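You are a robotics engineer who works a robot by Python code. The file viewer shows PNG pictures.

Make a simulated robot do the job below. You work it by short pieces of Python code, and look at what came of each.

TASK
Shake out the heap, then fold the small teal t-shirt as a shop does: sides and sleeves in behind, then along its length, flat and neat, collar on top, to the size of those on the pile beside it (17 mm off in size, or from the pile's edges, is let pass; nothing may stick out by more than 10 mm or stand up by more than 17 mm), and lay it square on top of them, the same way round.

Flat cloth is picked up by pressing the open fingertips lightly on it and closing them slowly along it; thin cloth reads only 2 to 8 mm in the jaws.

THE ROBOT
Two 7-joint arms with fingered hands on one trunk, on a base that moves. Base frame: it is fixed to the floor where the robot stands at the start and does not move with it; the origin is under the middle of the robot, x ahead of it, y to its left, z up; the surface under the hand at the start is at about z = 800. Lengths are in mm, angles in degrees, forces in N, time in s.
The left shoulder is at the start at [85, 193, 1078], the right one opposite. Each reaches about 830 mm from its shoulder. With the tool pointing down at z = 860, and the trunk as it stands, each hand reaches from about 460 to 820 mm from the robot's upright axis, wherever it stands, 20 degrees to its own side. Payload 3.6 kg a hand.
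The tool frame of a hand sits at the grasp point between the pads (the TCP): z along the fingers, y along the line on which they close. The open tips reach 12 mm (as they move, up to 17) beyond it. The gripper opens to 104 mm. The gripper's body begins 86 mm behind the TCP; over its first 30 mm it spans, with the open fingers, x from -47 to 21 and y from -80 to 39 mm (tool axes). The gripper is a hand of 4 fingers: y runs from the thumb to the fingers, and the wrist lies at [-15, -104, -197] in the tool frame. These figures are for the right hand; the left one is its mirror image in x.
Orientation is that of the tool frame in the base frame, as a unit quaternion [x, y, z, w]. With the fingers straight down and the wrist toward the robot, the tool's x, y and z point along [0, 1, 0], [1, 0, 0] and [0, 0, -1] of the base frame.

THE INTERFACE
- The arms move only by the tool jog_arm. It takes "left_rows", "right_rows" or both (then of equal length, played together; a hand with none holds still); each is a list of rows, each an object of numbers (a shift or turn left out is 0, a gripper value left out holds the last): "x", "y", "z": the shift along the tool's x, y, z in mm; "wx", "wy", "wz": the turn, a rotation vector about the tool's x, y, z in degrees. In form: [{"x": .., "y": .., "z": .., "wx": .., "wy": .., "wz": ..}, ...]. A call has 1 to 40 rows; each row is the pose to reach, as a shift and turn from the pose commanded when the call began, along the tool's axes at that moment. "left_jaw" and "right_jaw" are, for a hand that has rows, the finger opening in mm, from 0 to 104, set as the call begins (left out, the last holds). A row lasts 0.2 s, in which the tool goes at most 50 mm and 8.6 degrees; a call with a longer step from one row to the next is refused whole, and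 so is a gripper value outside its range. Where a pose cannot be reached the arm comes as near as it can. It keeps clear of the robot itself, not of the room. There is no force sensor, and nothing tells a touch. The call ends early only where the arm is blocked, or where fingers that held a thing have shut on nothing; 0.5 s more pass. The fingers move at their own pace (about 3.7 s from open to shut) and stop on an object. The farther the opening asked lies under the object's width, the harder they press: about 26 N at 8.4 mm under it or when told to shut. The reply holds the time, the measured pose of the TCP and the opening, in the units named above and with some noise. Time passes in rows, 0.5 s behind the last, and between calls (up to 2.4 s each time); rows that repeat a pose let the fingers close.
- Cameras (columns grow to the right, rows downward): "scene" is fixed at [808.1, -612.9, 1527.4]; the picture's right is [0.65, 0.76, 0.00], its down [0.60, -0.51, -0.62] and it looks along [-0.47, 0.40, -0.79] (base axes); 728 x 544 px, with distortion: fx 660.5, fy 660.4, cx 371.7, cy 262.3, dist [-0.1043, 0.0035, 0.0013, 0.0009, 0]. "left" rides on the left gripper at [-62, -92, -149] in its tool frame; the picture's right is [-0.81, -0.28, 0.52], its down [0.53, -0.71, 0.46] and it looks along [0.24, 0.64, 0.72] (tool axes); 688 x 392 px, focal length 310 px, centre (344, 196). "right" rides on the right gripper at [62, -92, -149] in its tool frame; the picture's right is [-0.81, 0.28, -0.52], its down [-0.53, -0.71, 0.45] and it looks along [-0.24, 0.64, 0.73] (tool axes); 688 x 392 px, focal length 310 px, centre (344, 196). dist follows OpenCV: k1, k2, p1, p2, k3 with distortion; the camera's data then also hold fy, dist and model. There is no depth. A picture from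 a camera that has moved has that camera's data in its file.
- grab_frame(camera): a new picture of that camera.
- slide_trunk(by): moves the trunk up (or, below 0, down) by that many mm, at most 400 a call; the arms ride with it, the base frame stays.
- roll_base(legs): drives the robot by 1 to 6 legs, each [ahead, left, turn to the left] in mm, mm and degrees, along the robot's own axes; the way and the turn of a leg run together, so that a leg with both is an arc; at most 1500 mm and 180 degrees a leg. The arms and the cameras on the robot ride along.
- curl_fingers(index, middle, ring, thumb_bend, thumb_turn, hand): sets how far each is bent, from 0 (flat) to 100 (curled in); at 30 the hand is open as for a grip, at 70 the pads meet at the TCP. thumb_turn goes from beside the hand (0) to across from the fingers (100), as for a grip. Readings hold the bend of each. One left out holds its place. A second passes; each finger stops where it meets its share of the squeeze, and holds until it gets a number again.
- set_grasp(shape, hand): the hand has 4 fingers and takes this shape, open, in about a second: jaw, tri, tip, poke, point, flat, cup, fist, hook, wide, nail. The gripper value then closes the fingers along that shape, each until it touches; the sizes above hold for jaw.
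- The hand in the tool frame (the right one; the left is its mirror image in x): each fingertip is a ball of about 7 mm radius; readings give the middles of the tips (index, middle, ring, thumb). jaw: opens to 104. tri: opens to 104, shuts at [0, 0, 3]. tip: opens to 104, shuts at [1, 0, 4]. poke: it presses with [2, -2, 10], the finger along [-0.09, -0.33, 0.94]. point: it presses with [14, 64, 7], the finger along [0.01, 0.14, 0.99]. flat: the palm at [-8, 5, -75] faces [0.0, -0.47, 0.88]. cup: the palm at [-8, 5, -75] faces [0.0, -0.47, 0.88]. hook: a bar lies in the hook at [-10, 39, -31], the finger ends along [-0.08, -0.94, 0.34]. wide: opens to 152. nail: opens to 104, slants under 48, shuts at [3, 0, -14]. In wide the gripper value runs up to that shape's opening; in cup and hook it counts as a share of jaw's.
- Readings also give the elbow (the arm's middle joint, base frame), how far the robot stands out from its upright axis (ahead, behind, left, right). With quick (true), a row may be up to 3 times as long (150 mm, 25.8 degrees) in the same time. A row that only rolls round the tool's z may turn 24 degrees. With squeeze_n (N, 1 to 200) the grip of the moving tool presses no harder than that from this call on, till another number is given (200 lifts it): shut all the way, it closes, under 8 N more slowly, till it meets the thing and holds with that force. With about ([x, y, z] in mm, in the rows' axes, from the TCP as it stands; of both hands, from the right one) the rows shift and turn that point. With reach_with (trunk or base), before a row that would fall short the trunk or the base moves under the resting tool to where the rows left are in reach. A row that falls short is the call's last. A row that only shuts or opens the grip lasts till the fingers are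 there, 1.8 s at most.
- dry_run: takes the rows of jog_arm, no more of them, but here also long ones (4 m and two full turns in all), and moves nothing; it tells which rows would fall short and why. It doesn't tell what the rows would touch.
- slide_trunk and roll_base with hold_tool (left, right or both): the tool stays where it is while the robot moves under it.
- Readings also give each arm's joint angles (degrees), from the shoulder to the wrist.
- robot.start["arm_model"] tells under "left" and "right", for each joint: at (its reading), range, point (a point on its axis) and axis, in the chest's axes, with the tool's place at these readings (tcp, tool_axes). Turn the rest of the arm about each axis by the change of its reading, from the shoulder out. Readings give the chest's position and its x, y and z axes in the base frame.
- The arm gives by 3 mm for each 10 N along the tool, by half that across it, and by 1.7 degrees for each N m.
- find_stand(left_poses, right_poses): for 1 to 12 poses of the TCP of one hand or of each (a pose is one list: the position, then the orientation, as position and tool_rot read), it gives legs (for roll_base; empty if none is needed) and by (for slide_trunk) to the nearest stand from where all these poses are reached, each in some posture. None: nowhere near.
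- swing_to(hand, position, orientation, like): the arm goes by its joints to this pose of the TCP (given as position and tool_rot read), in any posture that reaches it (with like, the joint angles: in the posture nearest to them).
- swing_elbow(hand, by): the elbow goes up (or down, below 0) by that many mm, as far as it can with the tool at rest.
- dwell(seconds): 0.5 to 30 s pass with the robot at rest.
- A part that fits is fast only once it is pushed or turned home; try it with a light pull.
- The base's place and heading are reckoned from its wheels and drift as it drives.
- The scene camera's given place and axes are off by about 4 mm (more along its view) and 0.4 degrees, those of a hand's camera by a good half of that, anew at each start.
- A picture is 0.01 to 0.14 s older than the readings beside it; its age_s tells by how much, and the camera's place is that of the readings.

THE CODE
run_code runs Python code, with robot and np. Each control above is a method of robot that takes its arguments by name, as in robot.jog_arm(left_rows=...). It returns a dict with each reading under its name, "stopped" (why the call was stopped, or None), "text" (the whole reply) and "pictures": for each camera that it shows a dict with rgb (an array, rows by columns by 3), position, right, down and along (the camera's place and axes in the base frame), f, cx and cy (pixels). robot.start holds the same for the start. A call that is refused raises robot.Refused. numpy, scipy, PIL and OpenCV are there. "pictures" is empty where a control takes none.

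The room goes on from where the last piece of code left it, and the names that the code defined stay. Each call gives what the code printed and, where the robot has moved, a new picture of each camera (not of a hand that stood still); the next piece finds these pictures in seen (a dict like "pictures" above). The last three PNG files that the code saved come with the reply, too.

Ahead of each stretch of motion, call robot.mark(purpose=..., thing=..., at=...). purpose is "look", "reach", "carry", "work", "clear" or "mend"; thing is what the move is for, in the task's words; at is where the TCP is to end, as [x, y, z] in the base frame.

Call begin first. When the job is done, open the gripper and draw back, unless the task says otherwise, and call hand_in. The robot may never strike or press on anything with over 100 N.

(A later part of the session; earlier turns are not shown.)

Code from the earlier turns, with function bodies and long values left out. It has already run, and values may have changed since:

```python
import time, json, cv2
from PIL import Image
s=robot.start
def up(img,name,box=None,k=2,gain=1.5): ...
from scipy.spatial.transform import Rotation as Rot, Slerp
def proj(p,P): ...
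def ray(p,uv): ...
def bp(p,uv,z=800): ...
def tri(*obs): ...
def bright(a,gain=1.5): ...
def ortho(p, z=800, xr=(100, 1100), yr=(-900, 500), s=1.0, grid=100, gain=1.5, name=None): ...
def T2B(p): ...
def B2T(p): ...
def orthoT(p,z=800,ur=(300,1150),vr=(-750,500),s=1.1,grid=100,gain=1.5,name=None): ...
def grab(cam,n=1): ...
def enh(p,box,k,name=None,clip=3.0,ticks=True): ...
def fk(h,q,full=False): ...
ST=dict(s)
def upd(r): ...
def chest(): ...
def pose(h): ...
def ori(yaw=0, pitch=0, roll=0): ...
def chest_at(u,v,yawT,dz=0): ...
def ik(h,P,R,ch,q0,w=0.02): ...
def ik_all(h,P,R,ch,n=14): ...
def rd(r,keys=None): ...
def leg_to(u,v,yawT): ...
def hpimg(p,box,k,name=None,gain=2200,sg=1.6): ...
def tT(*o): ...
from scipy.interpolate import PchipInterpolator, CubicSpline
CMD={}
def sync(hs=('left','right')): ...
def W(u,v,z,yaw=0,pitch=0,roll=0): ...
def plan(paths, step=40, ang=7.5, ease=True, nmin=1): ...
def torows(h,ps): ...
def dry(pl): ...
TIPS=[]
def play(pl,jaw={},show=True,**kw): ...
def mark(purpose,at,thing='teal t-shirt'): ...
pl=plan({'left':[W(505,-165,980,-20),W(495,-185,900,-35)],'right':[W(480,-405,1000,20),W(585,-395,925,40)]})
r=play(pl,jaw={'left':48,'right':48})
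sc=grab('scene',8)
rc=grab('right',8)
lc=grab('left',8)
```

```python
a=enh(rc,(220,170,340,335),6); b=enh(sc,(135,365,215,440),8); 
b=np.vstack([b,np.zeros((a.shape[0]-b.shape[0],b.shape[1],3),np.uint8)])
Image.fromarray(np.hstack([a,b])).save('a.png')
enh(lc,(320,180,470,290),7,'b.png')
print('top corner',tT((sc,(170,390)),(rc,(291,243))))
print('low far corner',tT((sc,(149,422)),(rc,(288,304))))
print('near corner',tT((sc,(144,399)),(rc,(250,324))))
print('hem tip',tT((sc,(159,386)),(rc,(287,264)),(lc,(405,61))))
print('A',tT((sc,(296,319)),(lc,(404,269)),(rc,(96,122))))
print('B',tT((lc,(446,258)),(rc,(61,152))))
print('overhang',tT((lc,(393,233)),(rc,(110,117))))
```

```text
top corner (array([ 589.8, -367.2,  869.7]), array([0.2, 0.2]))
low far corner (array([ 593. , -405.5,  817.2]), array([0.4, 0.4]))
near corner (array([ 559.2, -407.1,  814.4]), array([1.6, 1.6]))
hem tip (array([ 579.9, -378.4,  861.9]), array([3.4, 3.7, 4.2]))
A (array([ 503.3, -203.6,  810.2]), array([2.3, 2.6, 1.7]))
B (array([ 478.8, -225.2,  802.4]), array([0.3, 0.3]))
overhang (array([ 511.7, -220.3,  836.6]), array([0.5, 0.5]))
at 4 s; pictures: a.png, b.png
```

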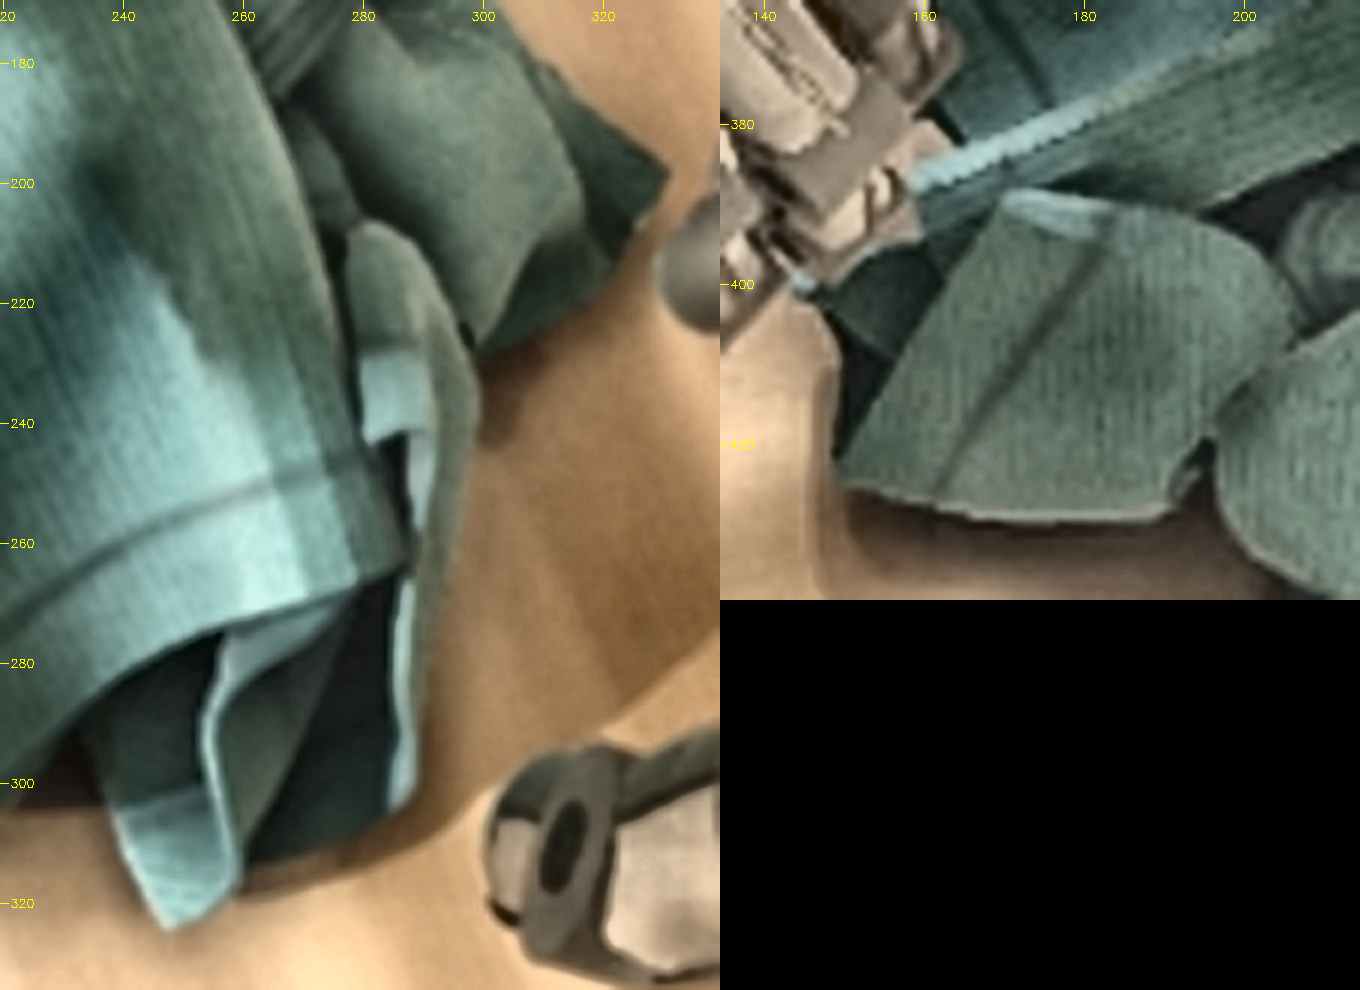

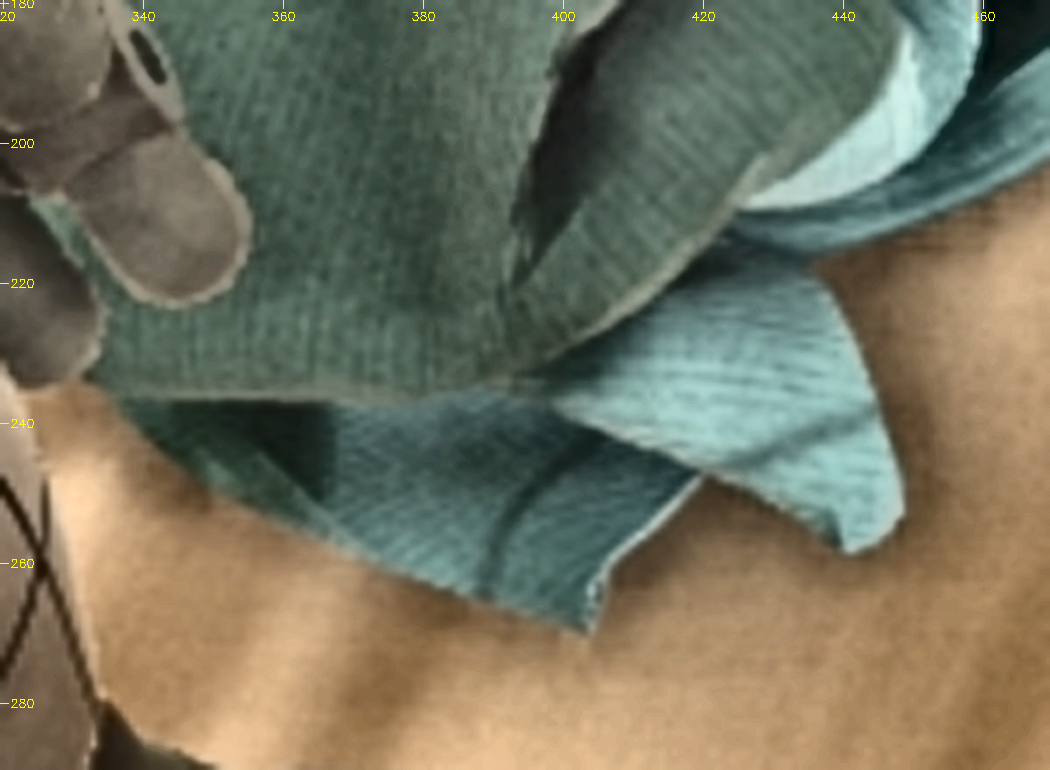

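```python
pl=plan({'left':[W(508,-190,855,-3),W(510,-197,827,8),W(510,-211,818,8),W(510,-211,812,8)],
         'right':[W(600,-399,880,35),W(599,-395,845,35),W(597,-391,822,35),W(597,-391,812,35)]},step=25)
dry(pl)
mark('reach',pl['right'][-1][0],'sleeves of the teal t-shirt')
r=play(pl); print(ST['left_fingertips'],ST['right_fingertips'])
sc=grab('scene',6); rc=grab('right',6); lc=grab('left',6)
up(lc['rgb'],'a.png',(200,100,560,392),3,gain=2.2); up(rc['rgb'],'b.png',(120,100,480,392),3,gain=2.2); up(sc['rgb'],'c.png',(60,230,400,520),3,gain=2)
```

```text
dry 9 rows: every row is in reach
left fingertips at the last pose, as now bent (base frame): [[420.0, -403.0, 808.0], [424.0, -386.0, 808.0], [429.0, -371.0, 812.0], [361.0, -382.0, 809.0]]
right fingertips at the last pose, as now bent (base frame): [[432.0, -576.0, 808.0], [436.0, -593.0, 808.0], [440.0, -608.0, 812.0], [372.0, -596.0, 809.0]]
t 6.4 stopped None
left T [ 510.  -211.1  813. ] ypr [7.7 0.1 0.1] open 47.7 q [115. -13. -95.  88.  46. -99. 108.] elb [ 435.   76. 1029.]
right T [ 597.2 -391.5  811.6] ypr [35.2 -0.2  0. ] open 47.7 q [-48. 105.  68.  90. 111. -42. -32.] elb [ 244. -502. 1082.]
base T [ 55.9 -12.3] -0.4 chest [ 125.  -14. 1089.] [0.7653, -0.3229, -0.5569]
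NOTE ["left joints allow a turn about the tool's z of: [160.0, -30.0]", "right joints allow a turn about the tool's z of: [200.0, -100.0]"]
[[-6.6, 31.3, 4.5], [10.4, 30.9, 4.1], [26.8, 31.8, 0.1], [0.1, -31.2, 3.1]] [[6.0, 30.1, 3.5], [-10.8, 30.6, 4.0], [-27.6, 31.5, -0.7], [-0.6, -31.7, 3.1]]
at 6 s; pictures: scene, right, left, a.png, b.png, c.png
```

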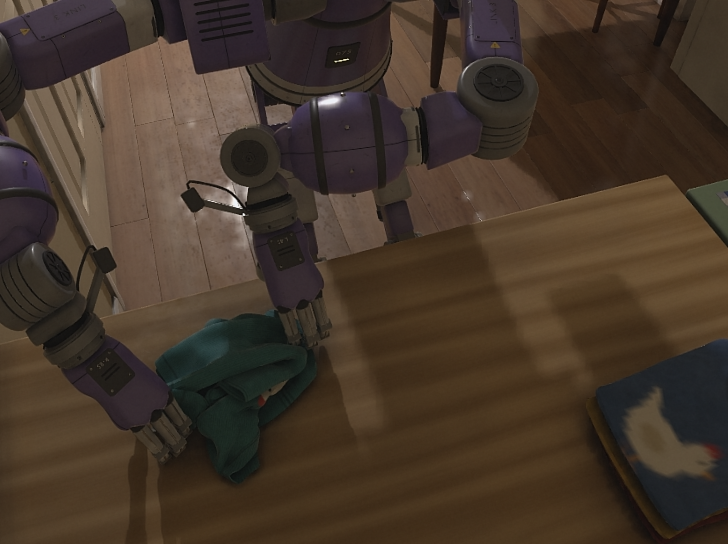

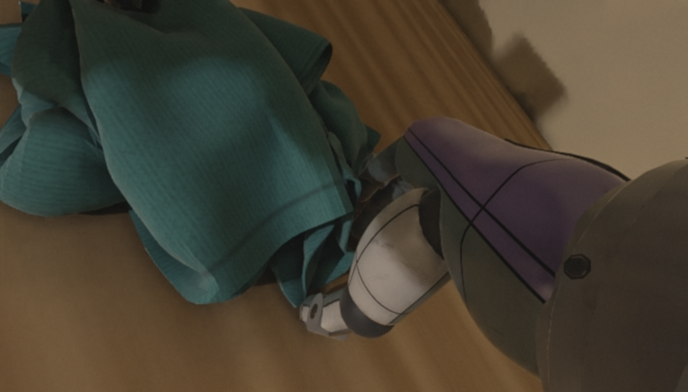

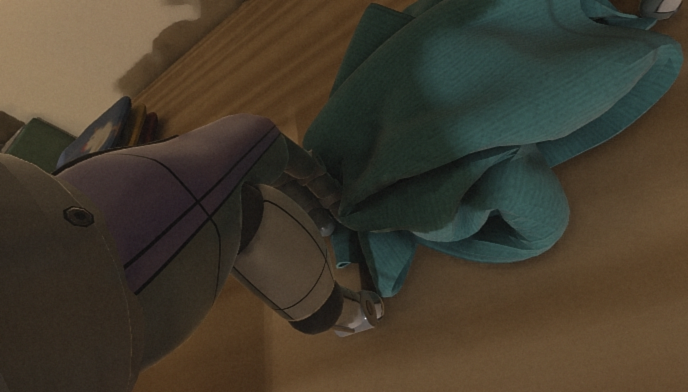

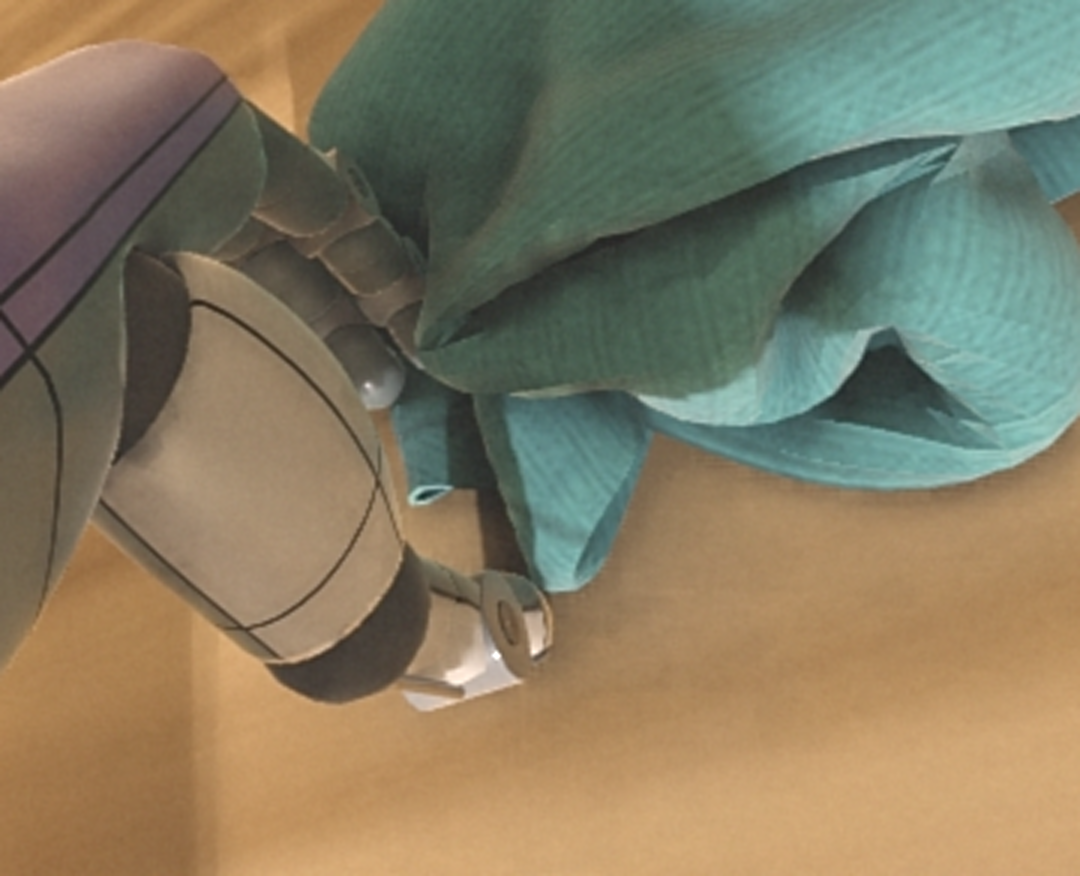

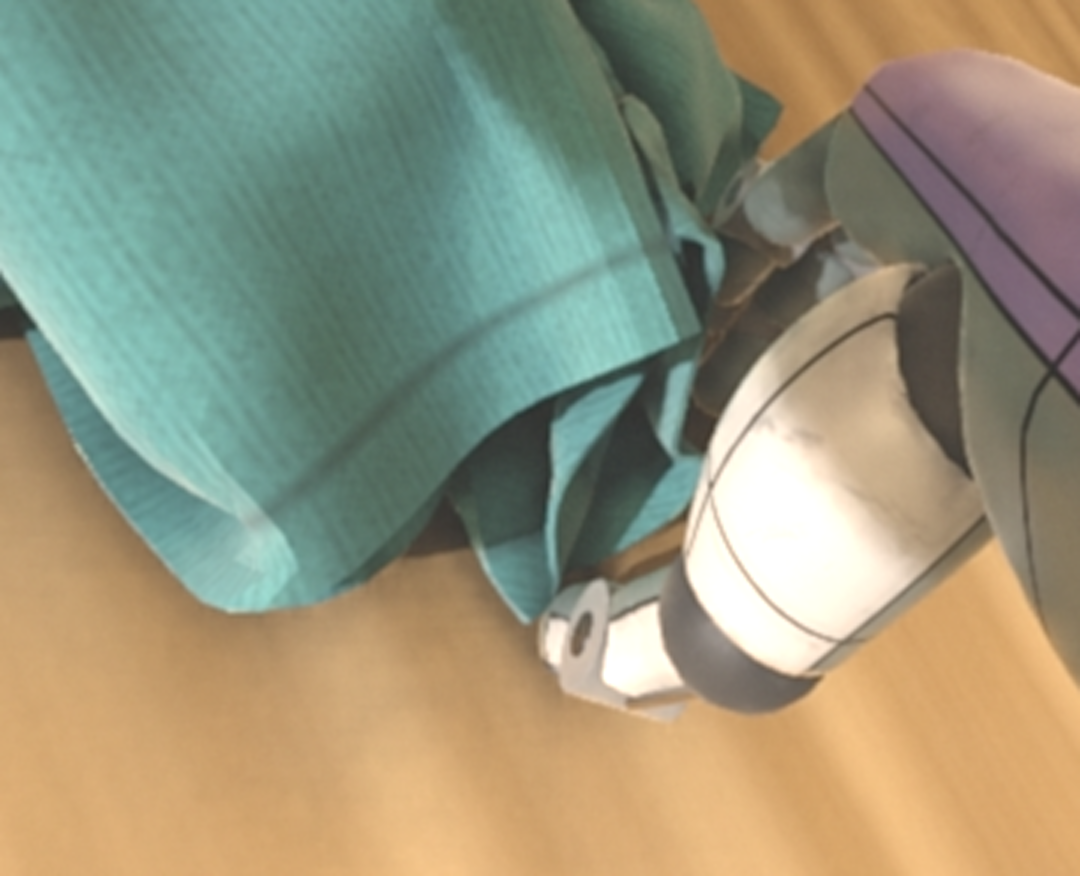

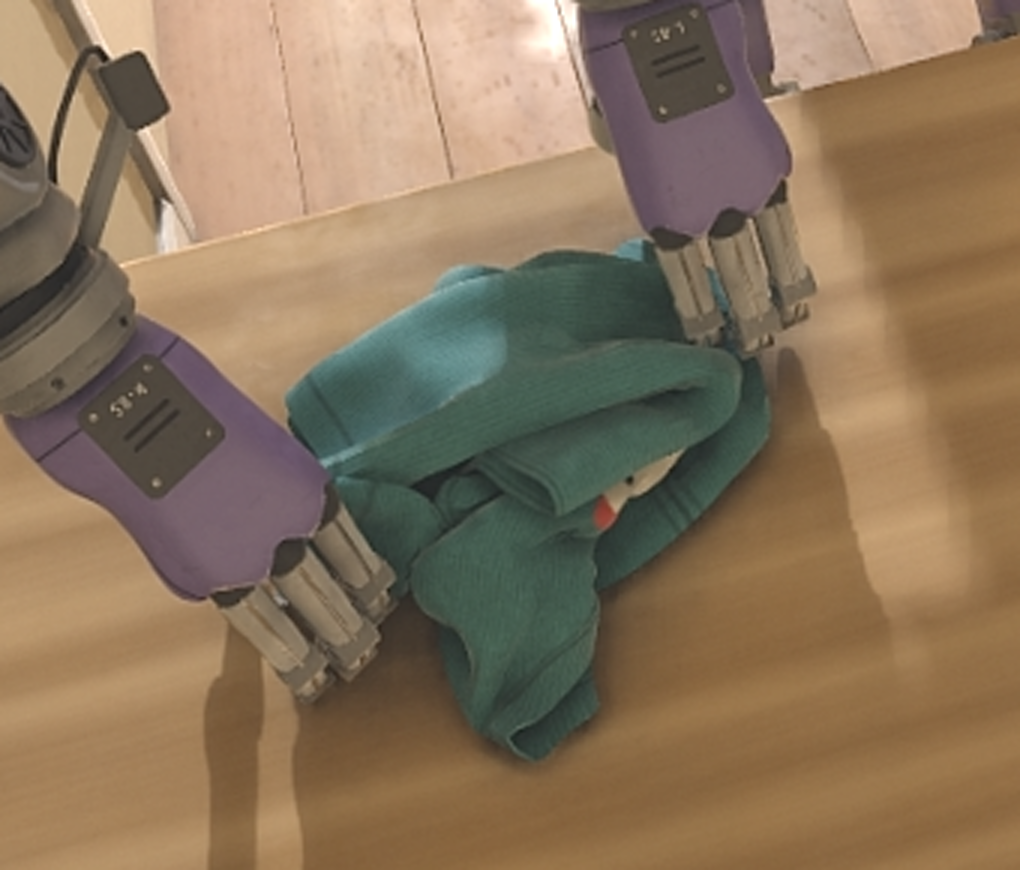

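```python
def hold(hs,n=1): return {h:[CMD[h]]*n for h in hs}
r=play(hold(['left','right'],1),jaw={'left':0,'right':0}); print(ST['left_fingertips'],ST['right_fingertips'])
def look3(n=5,lb=(200,100,560,392),rb=(120,100,480,392),sb=(0,150,728,544),sk=2):
    global sc,lc,rc
    sc=grab('scene',n); rc=grab('right',n); lc=grab('left',n)
    a=enh(lc,lb,2,clip=1.5); b=enh(rc,rb,2,clip=1.5)
    Image.fromarray(np.hstack([a,b])).save('a.png'); enh(sc,sb,sk,'b.png',clip=1.5)
look3(sb=(60,230,400,520),sk=3)
```

```text
t 9.4 stopped None
left T [ 510.  -211.9  813.9] ypr [ 7.7  0.1 -0.1] open 0.0 q [115. -13. -95.  88.  46. -99. 108.] elb [ 436.   77. 1029.]
right T [ 596.4 -391.1  812. ] ypr [35.2 -0.2  0. ] open 0.0 q [-48. 105.  68.  90. 111. -42. -31.] elb [ 243. -502. 1082.]
base T [ 55.9 -12.3] -0.4 chest [ 124.  -14. 1089.] [0.7654, -0.323, -0.5567]
NOTE ["left joints allow a turn about the tool's z of: [160.0, -30.0]", "right joints allow a turn about the tool's z of: [200.0, -100.0]"]
[[-7.8, 6.8, 4.8], [9.0, -2.8, 2.0], [27.2, 0.6, 0.9], [0.2, -2.6, 2.5]] [[7.7, 1.8, 3.7], [-14.1, 3.0, 4.2], [-27.5, -0.2, 0.6], [-2.1, -2.6, 2.2]]
at 10 s; pictures: scene, right, left, a.png, b.png
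```

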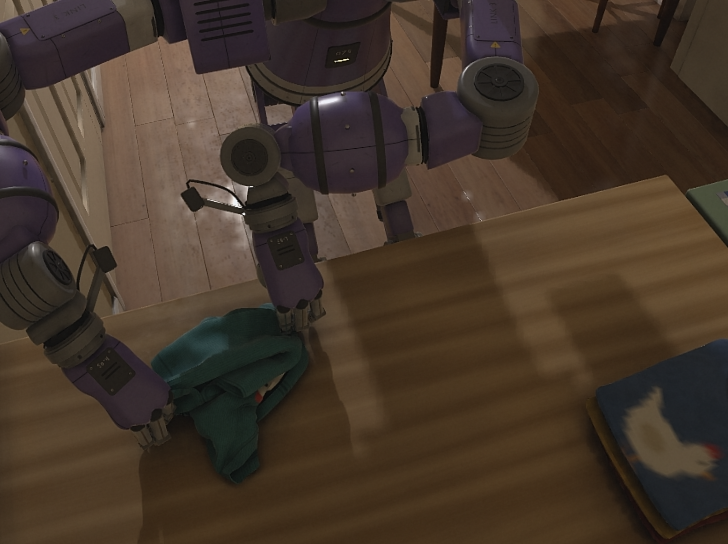

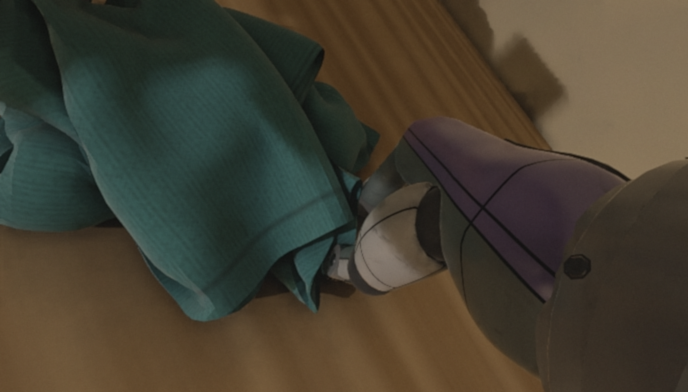

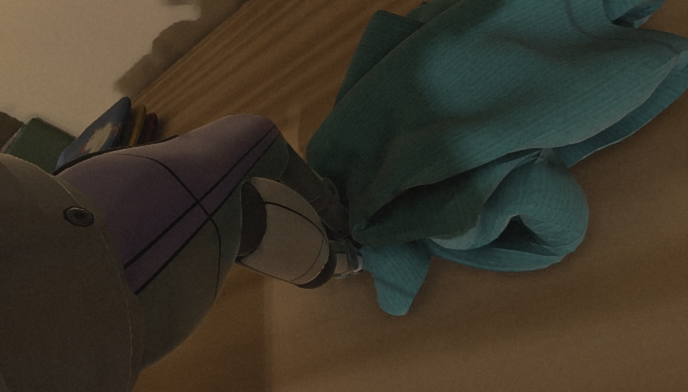

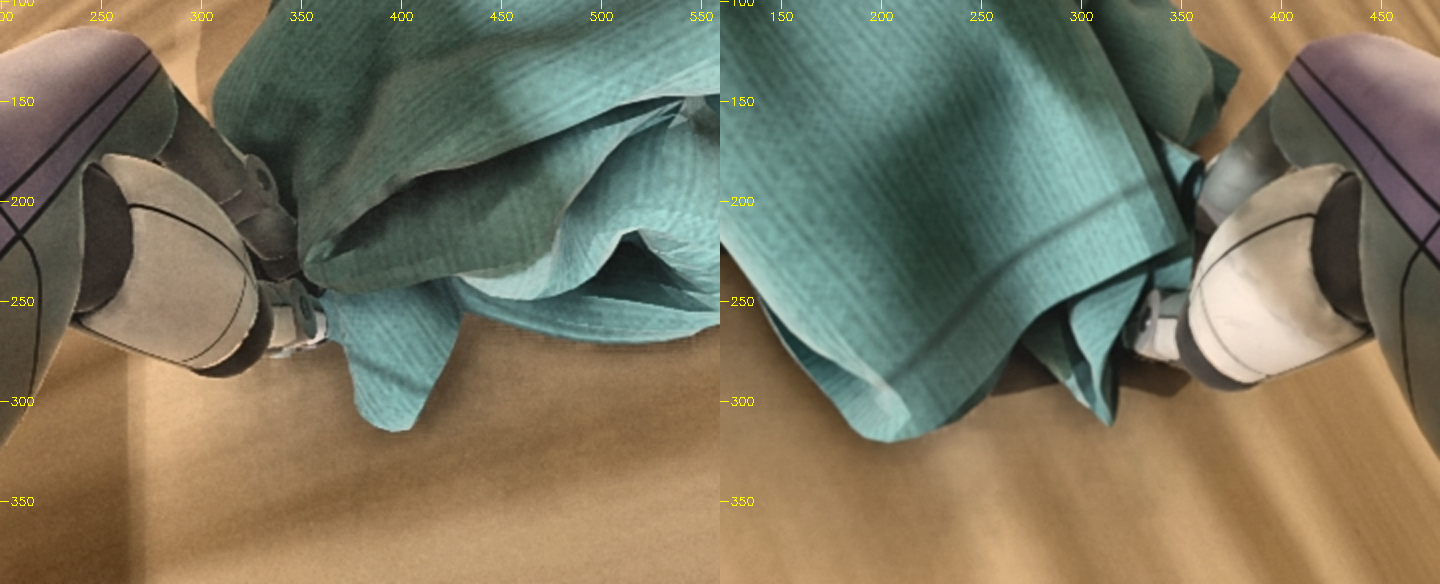

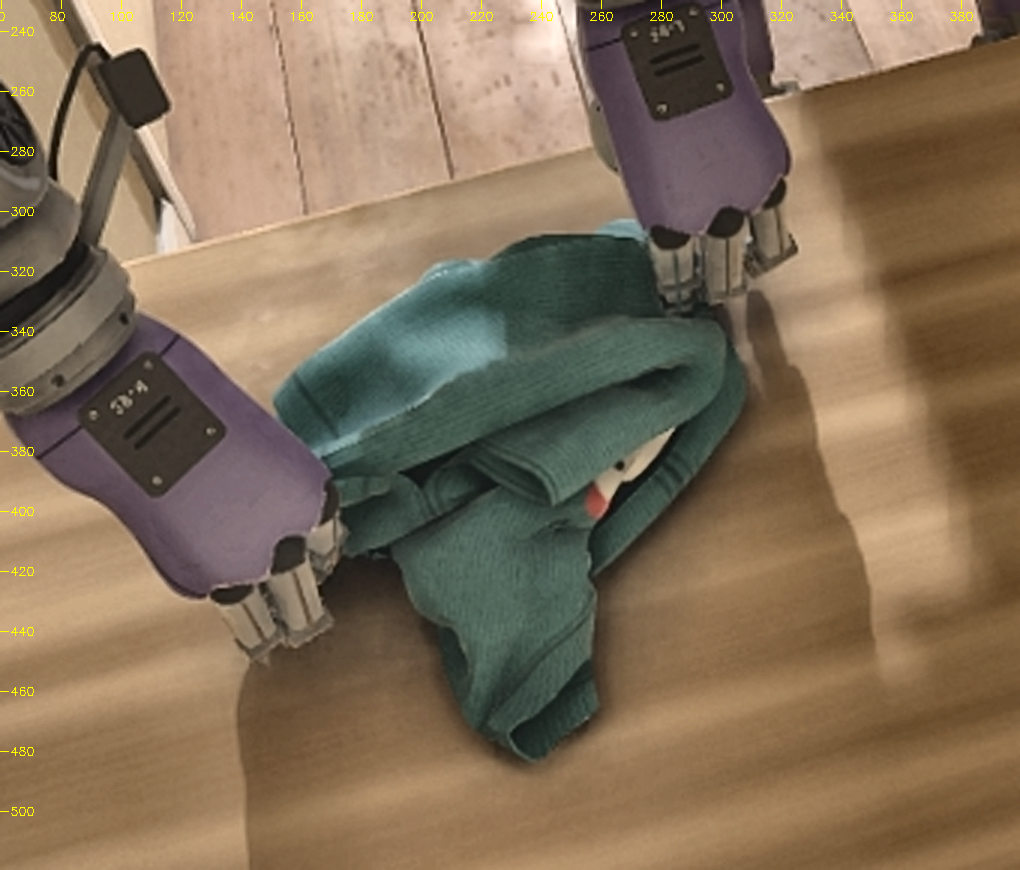

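```python
pl=plan({'left':[W(530,-185,860,5),W(590,-110,950,-5),W(640,-20,1050,-10)],
         'right':[W(602,-395,860,32),W(625,-385,950,22),W(640,-340,1050,10)]},step=35)
dry(pl)
mark('work',pl['right'][-1][0],'teal t-shirt: shake out the heap')
r=play(pl); print(ST['left_fingertips'],ST['right_fingertips'])
```

```text
dry 11 rows: every row is in reach
left fingertips at the last pose, as now bent (base frame): [[586.0, -273.0, 1045.0], [587.0, -254.0, 1048.0], [599.0, -239.0, 1049.0], [583.0, -261.0, 1047.0]]
right fingertips at the last pose, as now bent (base frame): [[466.0, -552.0, 1046.0], [462.0, -572.0, 1046.0], [457.0, -584.0, 1049.0], [459.0, -559.0, 1048.0]]
t 12.6 stopped None
left T [ 640.3  -20.1 1050.2] ypr [-9.8  0.  -0.2] open 0.0 q [136.  22. -75.  91.  70. -90.  58.] elb [ 436.  264. 1148.]
right T [ 640.2 -340.1 1049.6] ypr [ 9.9 -0.2 -0. ] open 0.0 q [-21. 117.  73.  90.  95. -69.  18.] elb [ 280. -472. 1169.]
base T [ 55.9 -12.3] -0.4 chest [ 125.  -14. 1090.] [0.7655, -0.3229, -0.5565]
NOTE ["left joints allow a turn about the tool's z of: [110.0, -100.0]", "right joints allow a turn about the tool's z of: [100.0, -80.0]"]
[[-7.8, 6.8, 4.8], [9.0, -2.8, 2.0], [27.2, 0.6, 0.9], [0.2, -2.6, 2.5]] [[7.3, 3.0, 4.0], [-13.1, 3.0, 4.5], [-27.5, -0.2, 0.6], [-2.2, -1.7, 2.6]]
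at 13 s; pictures: scene, right, left
```

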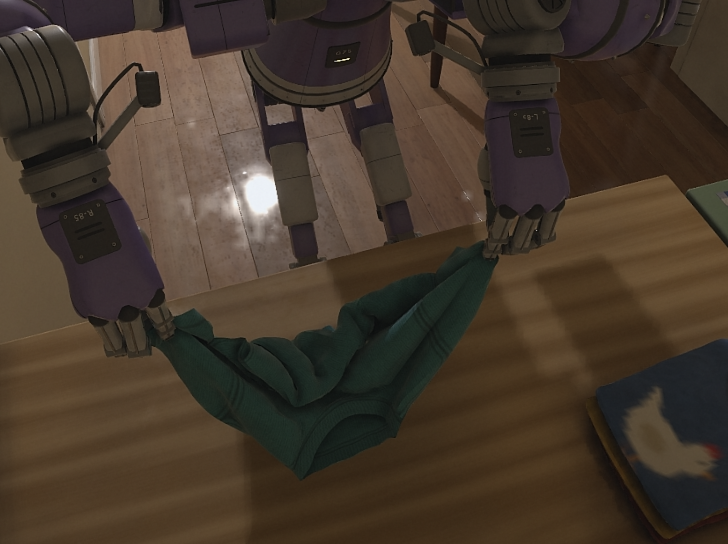

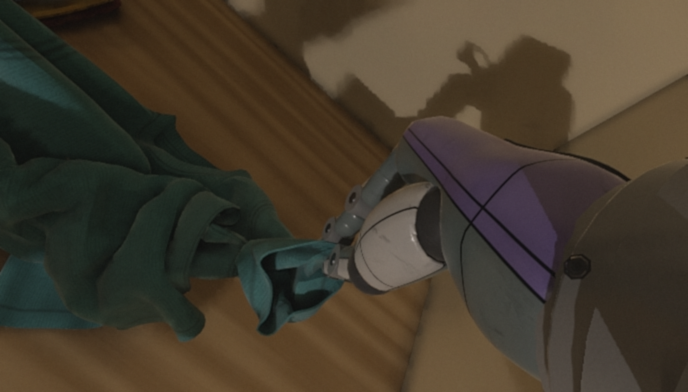

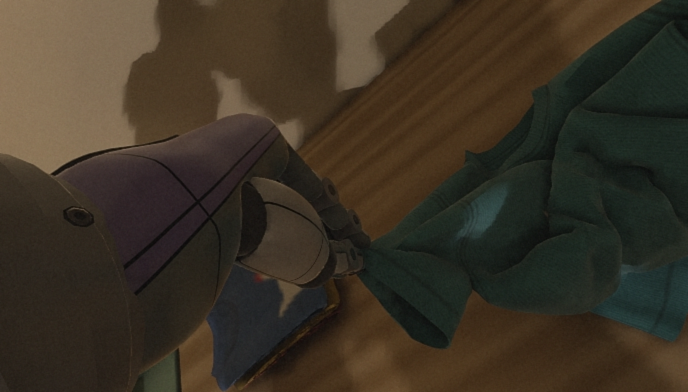

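```python
sc=grab('scene',8); rc=grab('right',8); lc=grab('left',8)
enh(sc,(120,210,540,500),3,'a.png',clip=2.5); enh(lc,(320,0,688,392),3,'b.png',clip=2.5); enh(rc,(0,0,380,392),3,'c.png',clip=2.5)
print('neck L',tT((sc,(396,437)),(lc,(466,151)),(rc,(175,116))))
print('neck R',tT((sc,(302,479)),(lc,(533,91))))
```

```text
neck L (array([ 736.4, -152.5,  913.8]), array([1.3, 1.3, 1.1]))
neck R (array([ 747.3, -250.2,  905.1]), array([2.8, 2.8]))
at 16 s; pictures: a.png, b.png, c.png
```

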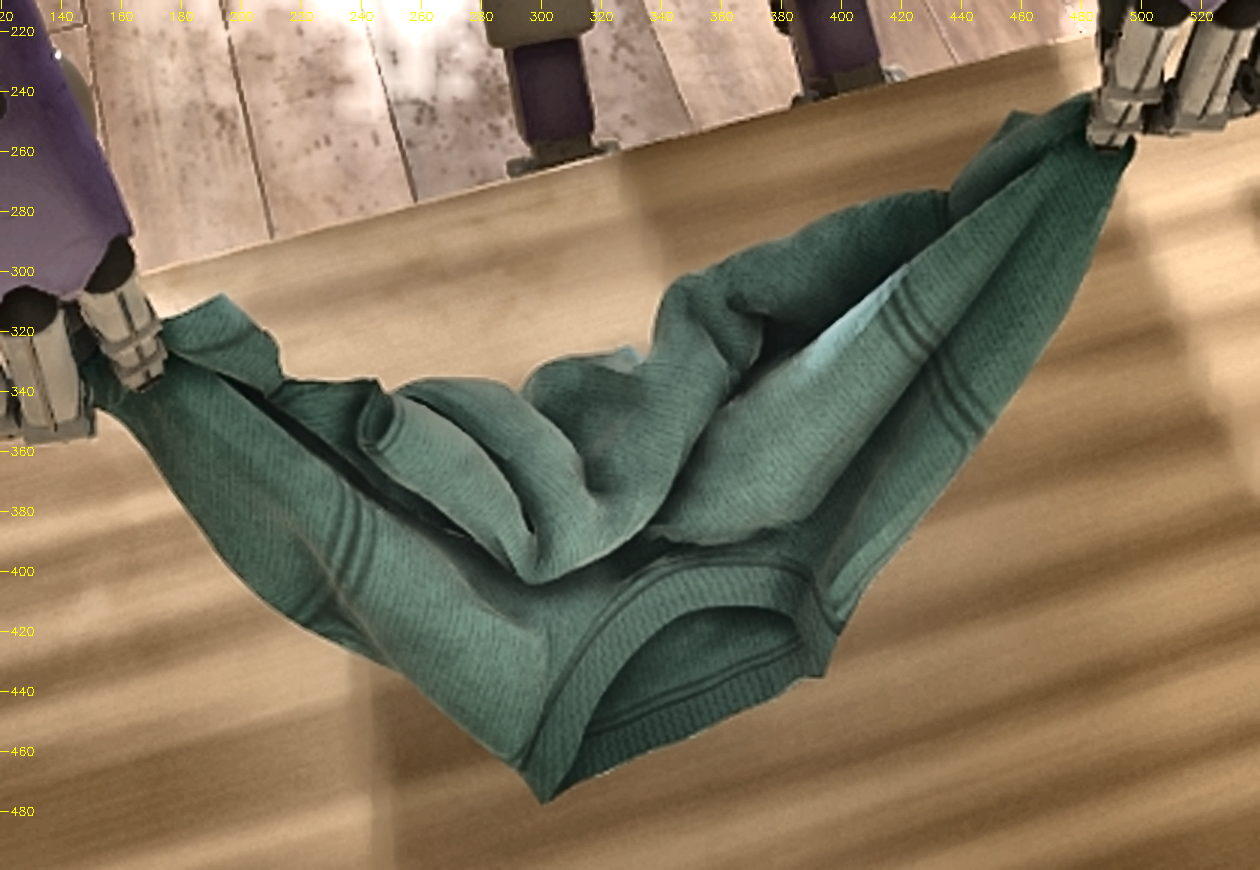

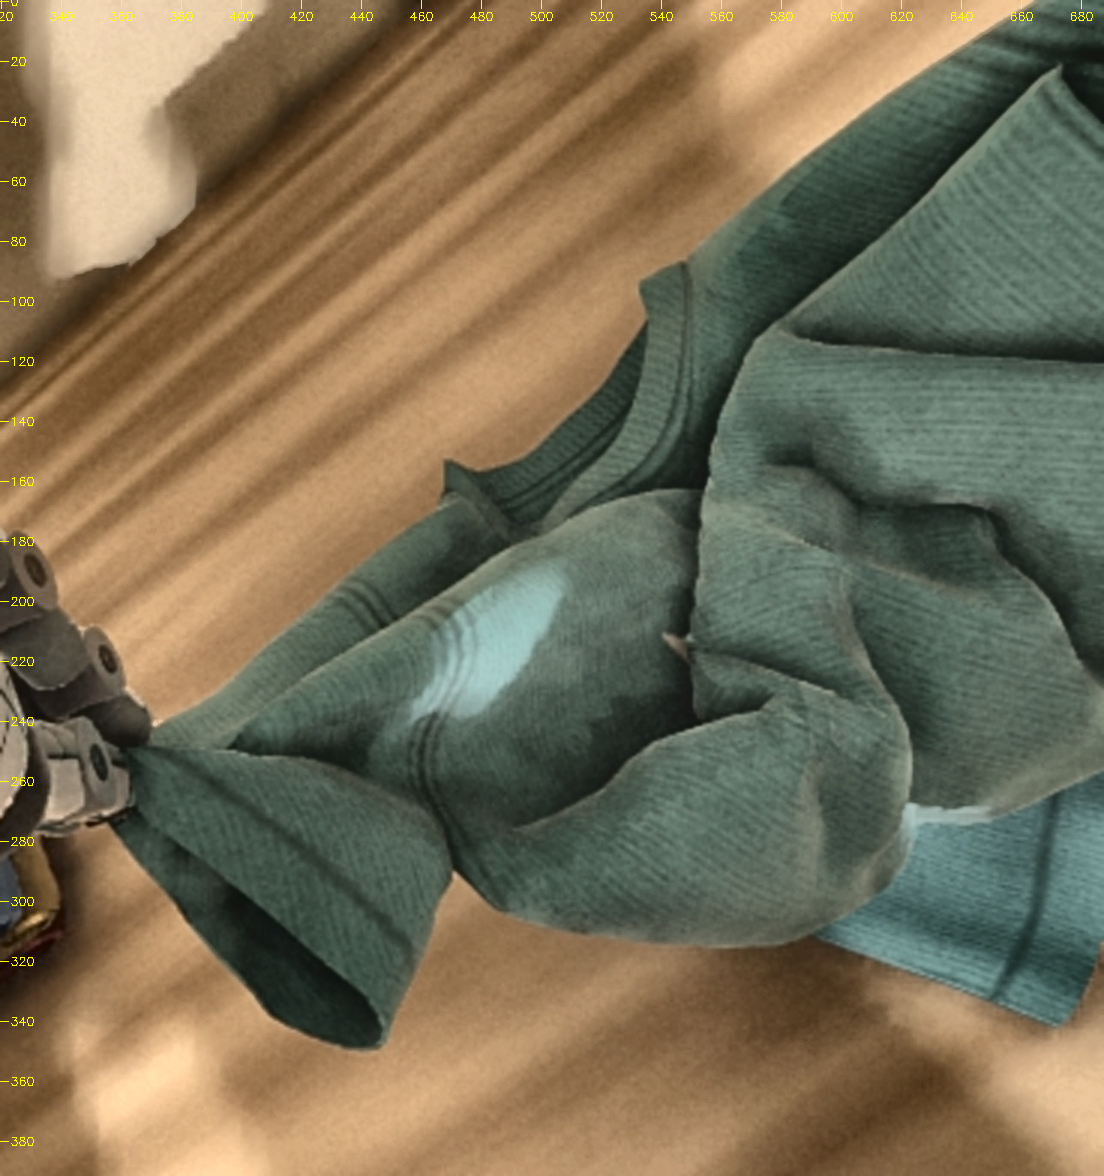

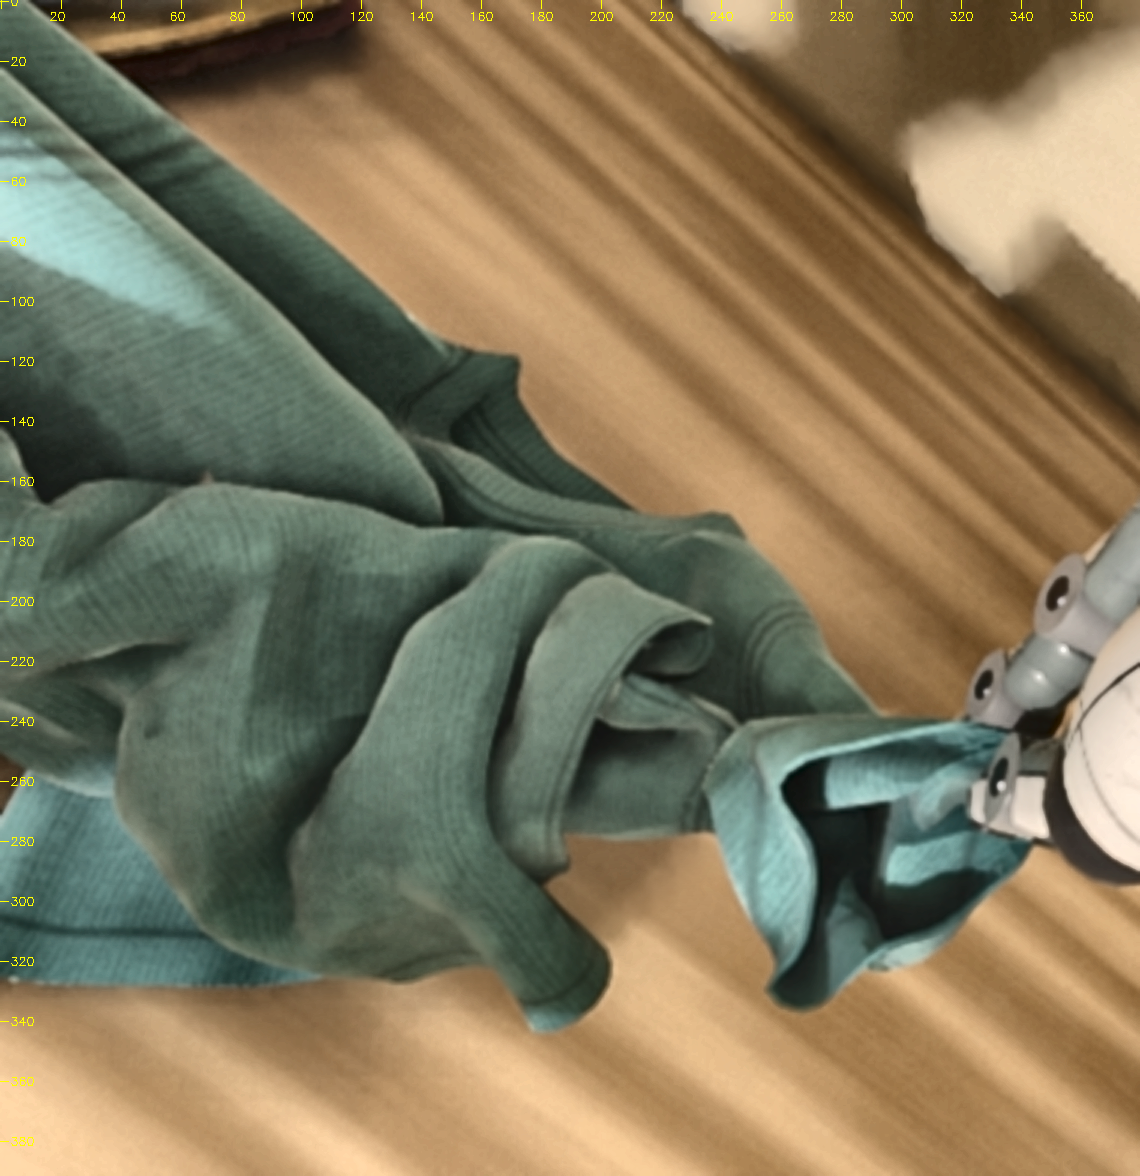

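```python
pl=plan({'left':[W(650,45,1150,-10),W(650,90,1230,-10)],
         'right':[W(650,-340,1150,10),W(650,-340,1230,10)]},step=45)
sh=[(25,55),(-20,-45),(-20,-45),(25,55),(-20,-45),(-20,-45),(0,0)]
for du,dz in sh:
    pl['left'].append(W(650+du,90,1230+dz,-10)); pl['right'].append(W(650+du,-340,1230+dz,10))
dry(pl)
mark('work',pl['right'][-1][0],'teal t-shirt: shake out the heap')
r=play(pl,quick=True); print(ST['left_fingertips'],ST['right_fingertips'])
```

```text
dry 13 rows: right hand would fall short: row 7, 10 (row 7: joint 2 at its end (1 is at the shoulder); short by 31.0 mm and 0.0 degrees; another posture of the arm reaches the last pose; with reach_with the robot looks for a place from which the rows are in reach)
left fingertips at the last pose, as now bent (base frame): [[637.0, -175.0, 1225.0], [639.0, -156.0, 1228.0], [650.0, -142.0, 1229.0], [634.0, -163.0, 1227.0]]
right fingertips at the last pose, as now bent (base frame): [[476.0, -556.0, 1226.0], [472.0, -575.0, 1226.0], [466.0, -588.0, 1229.0], [470.0, -563.0, 1228.0]]
t 19.6 stopped None
left T [ 675.2   91.  1284.4] ypr [-9.8  0.  -0.2] open 0.0 q [ 161.    9.  -68.   32.   77. -100.   14.] elb [ 384.  199. 1277.]
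right T [ 662.8 -339.4 1256.3] ypr [ 9.9  0.2 -0.1] open 0.0 q [-15. 146.  91.  37.  96. -94.  -5.] elb [ 345. -357. 1261.]
base T [ 55.9 -12.2] -0.4 chest [ 125.  -13. 1090.] [0.7652, -0.323, -0.5569]
NOTE ['right hand out of reach, approached as far as the arm can: row 7 (row 7: joint 2 at its end (1 is at the shoulder); short by 31.0 mm and 0.0 degrees)', "left joints allow a turn about the tool's z of: [10.0, -30.0]", "right joints allow a turn about the tool's z of: [30.0, 0.0]"]
  off left [25.2  1.  54.4]
  off right [12.8  0.6 26.3]
[[-7.8, 6.8, 4.8], [9.0, -2.8, 2.0], [27.2, 0.6, 0.9], [0.2, -2.6, 2.5]] [[7.3, 3.0, 4.0], [-13.1, 3.0, 4.5], [-27.5, -0.2, 0.6], [-2.2, -1.7, 2.6]]
at 20 s; pictures: scene, right, left
```

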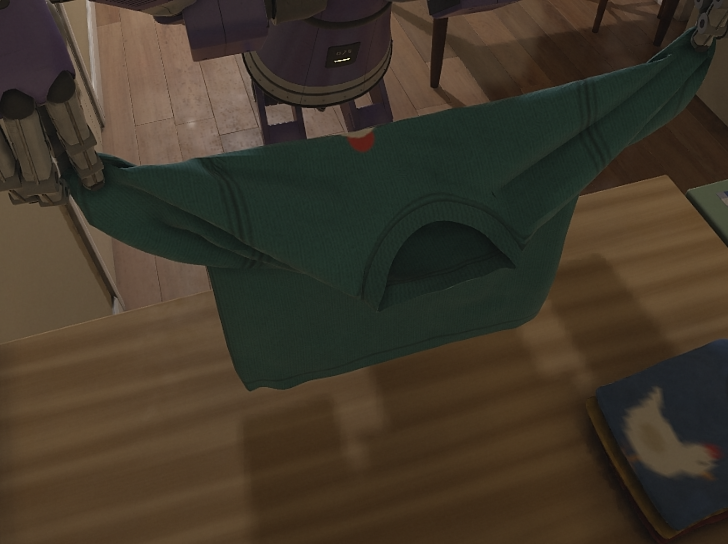

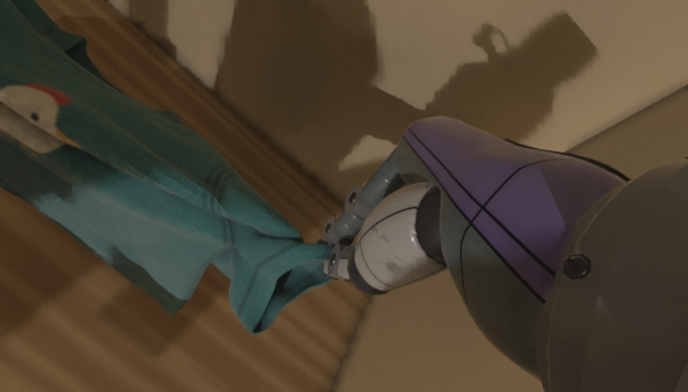

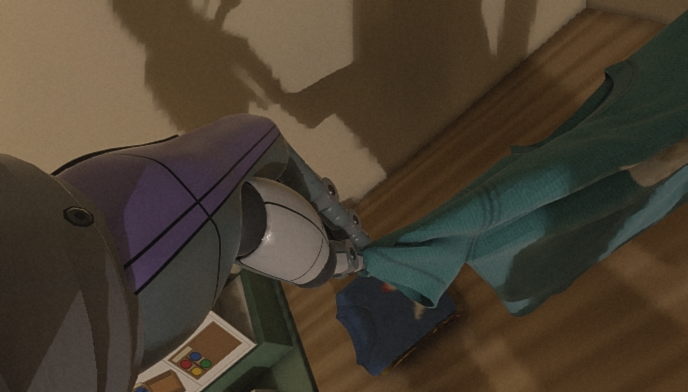

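```python
sync()
sc=grab('scene',8); rc=grab('right',8); lc=grab('left',8)
enh(sc,(40,0,728,420),2,'a.png',clip=2.5); enh(lc,(340,0,688,392),3,'b.png',clip=2.5); enh(rc,(0,0,380,392),3,'c.png',clip=2.5)
print('neck L',tT((sc,(516,267)),(lc,(513,146))))
print('neck R',tT((sc,(380,311)),(lc,(606,70)),(rc,(84,39))))
print('hem R',tT((sc,(248,390)),(rc,(172,314))))
print('hem L',tT((sc,(524,324)),(lc,(518,316))))
```

```text
neck L (array([ 737.7,  -70.2, 1154.8]), array([0.2, 0.2]))
neck R (array([ 724.6, -146.5, 1180.6]), array([42.4,  6.7, 43.9]))
hem R (array([ 650.6, -280.6,  931.8]), array([0.8, 0.8]))
hem L (array([661.9,  23.7, 922. ]), array([3., 3.]))
at 22 s; pictures: a.png, b.png, c.png
```

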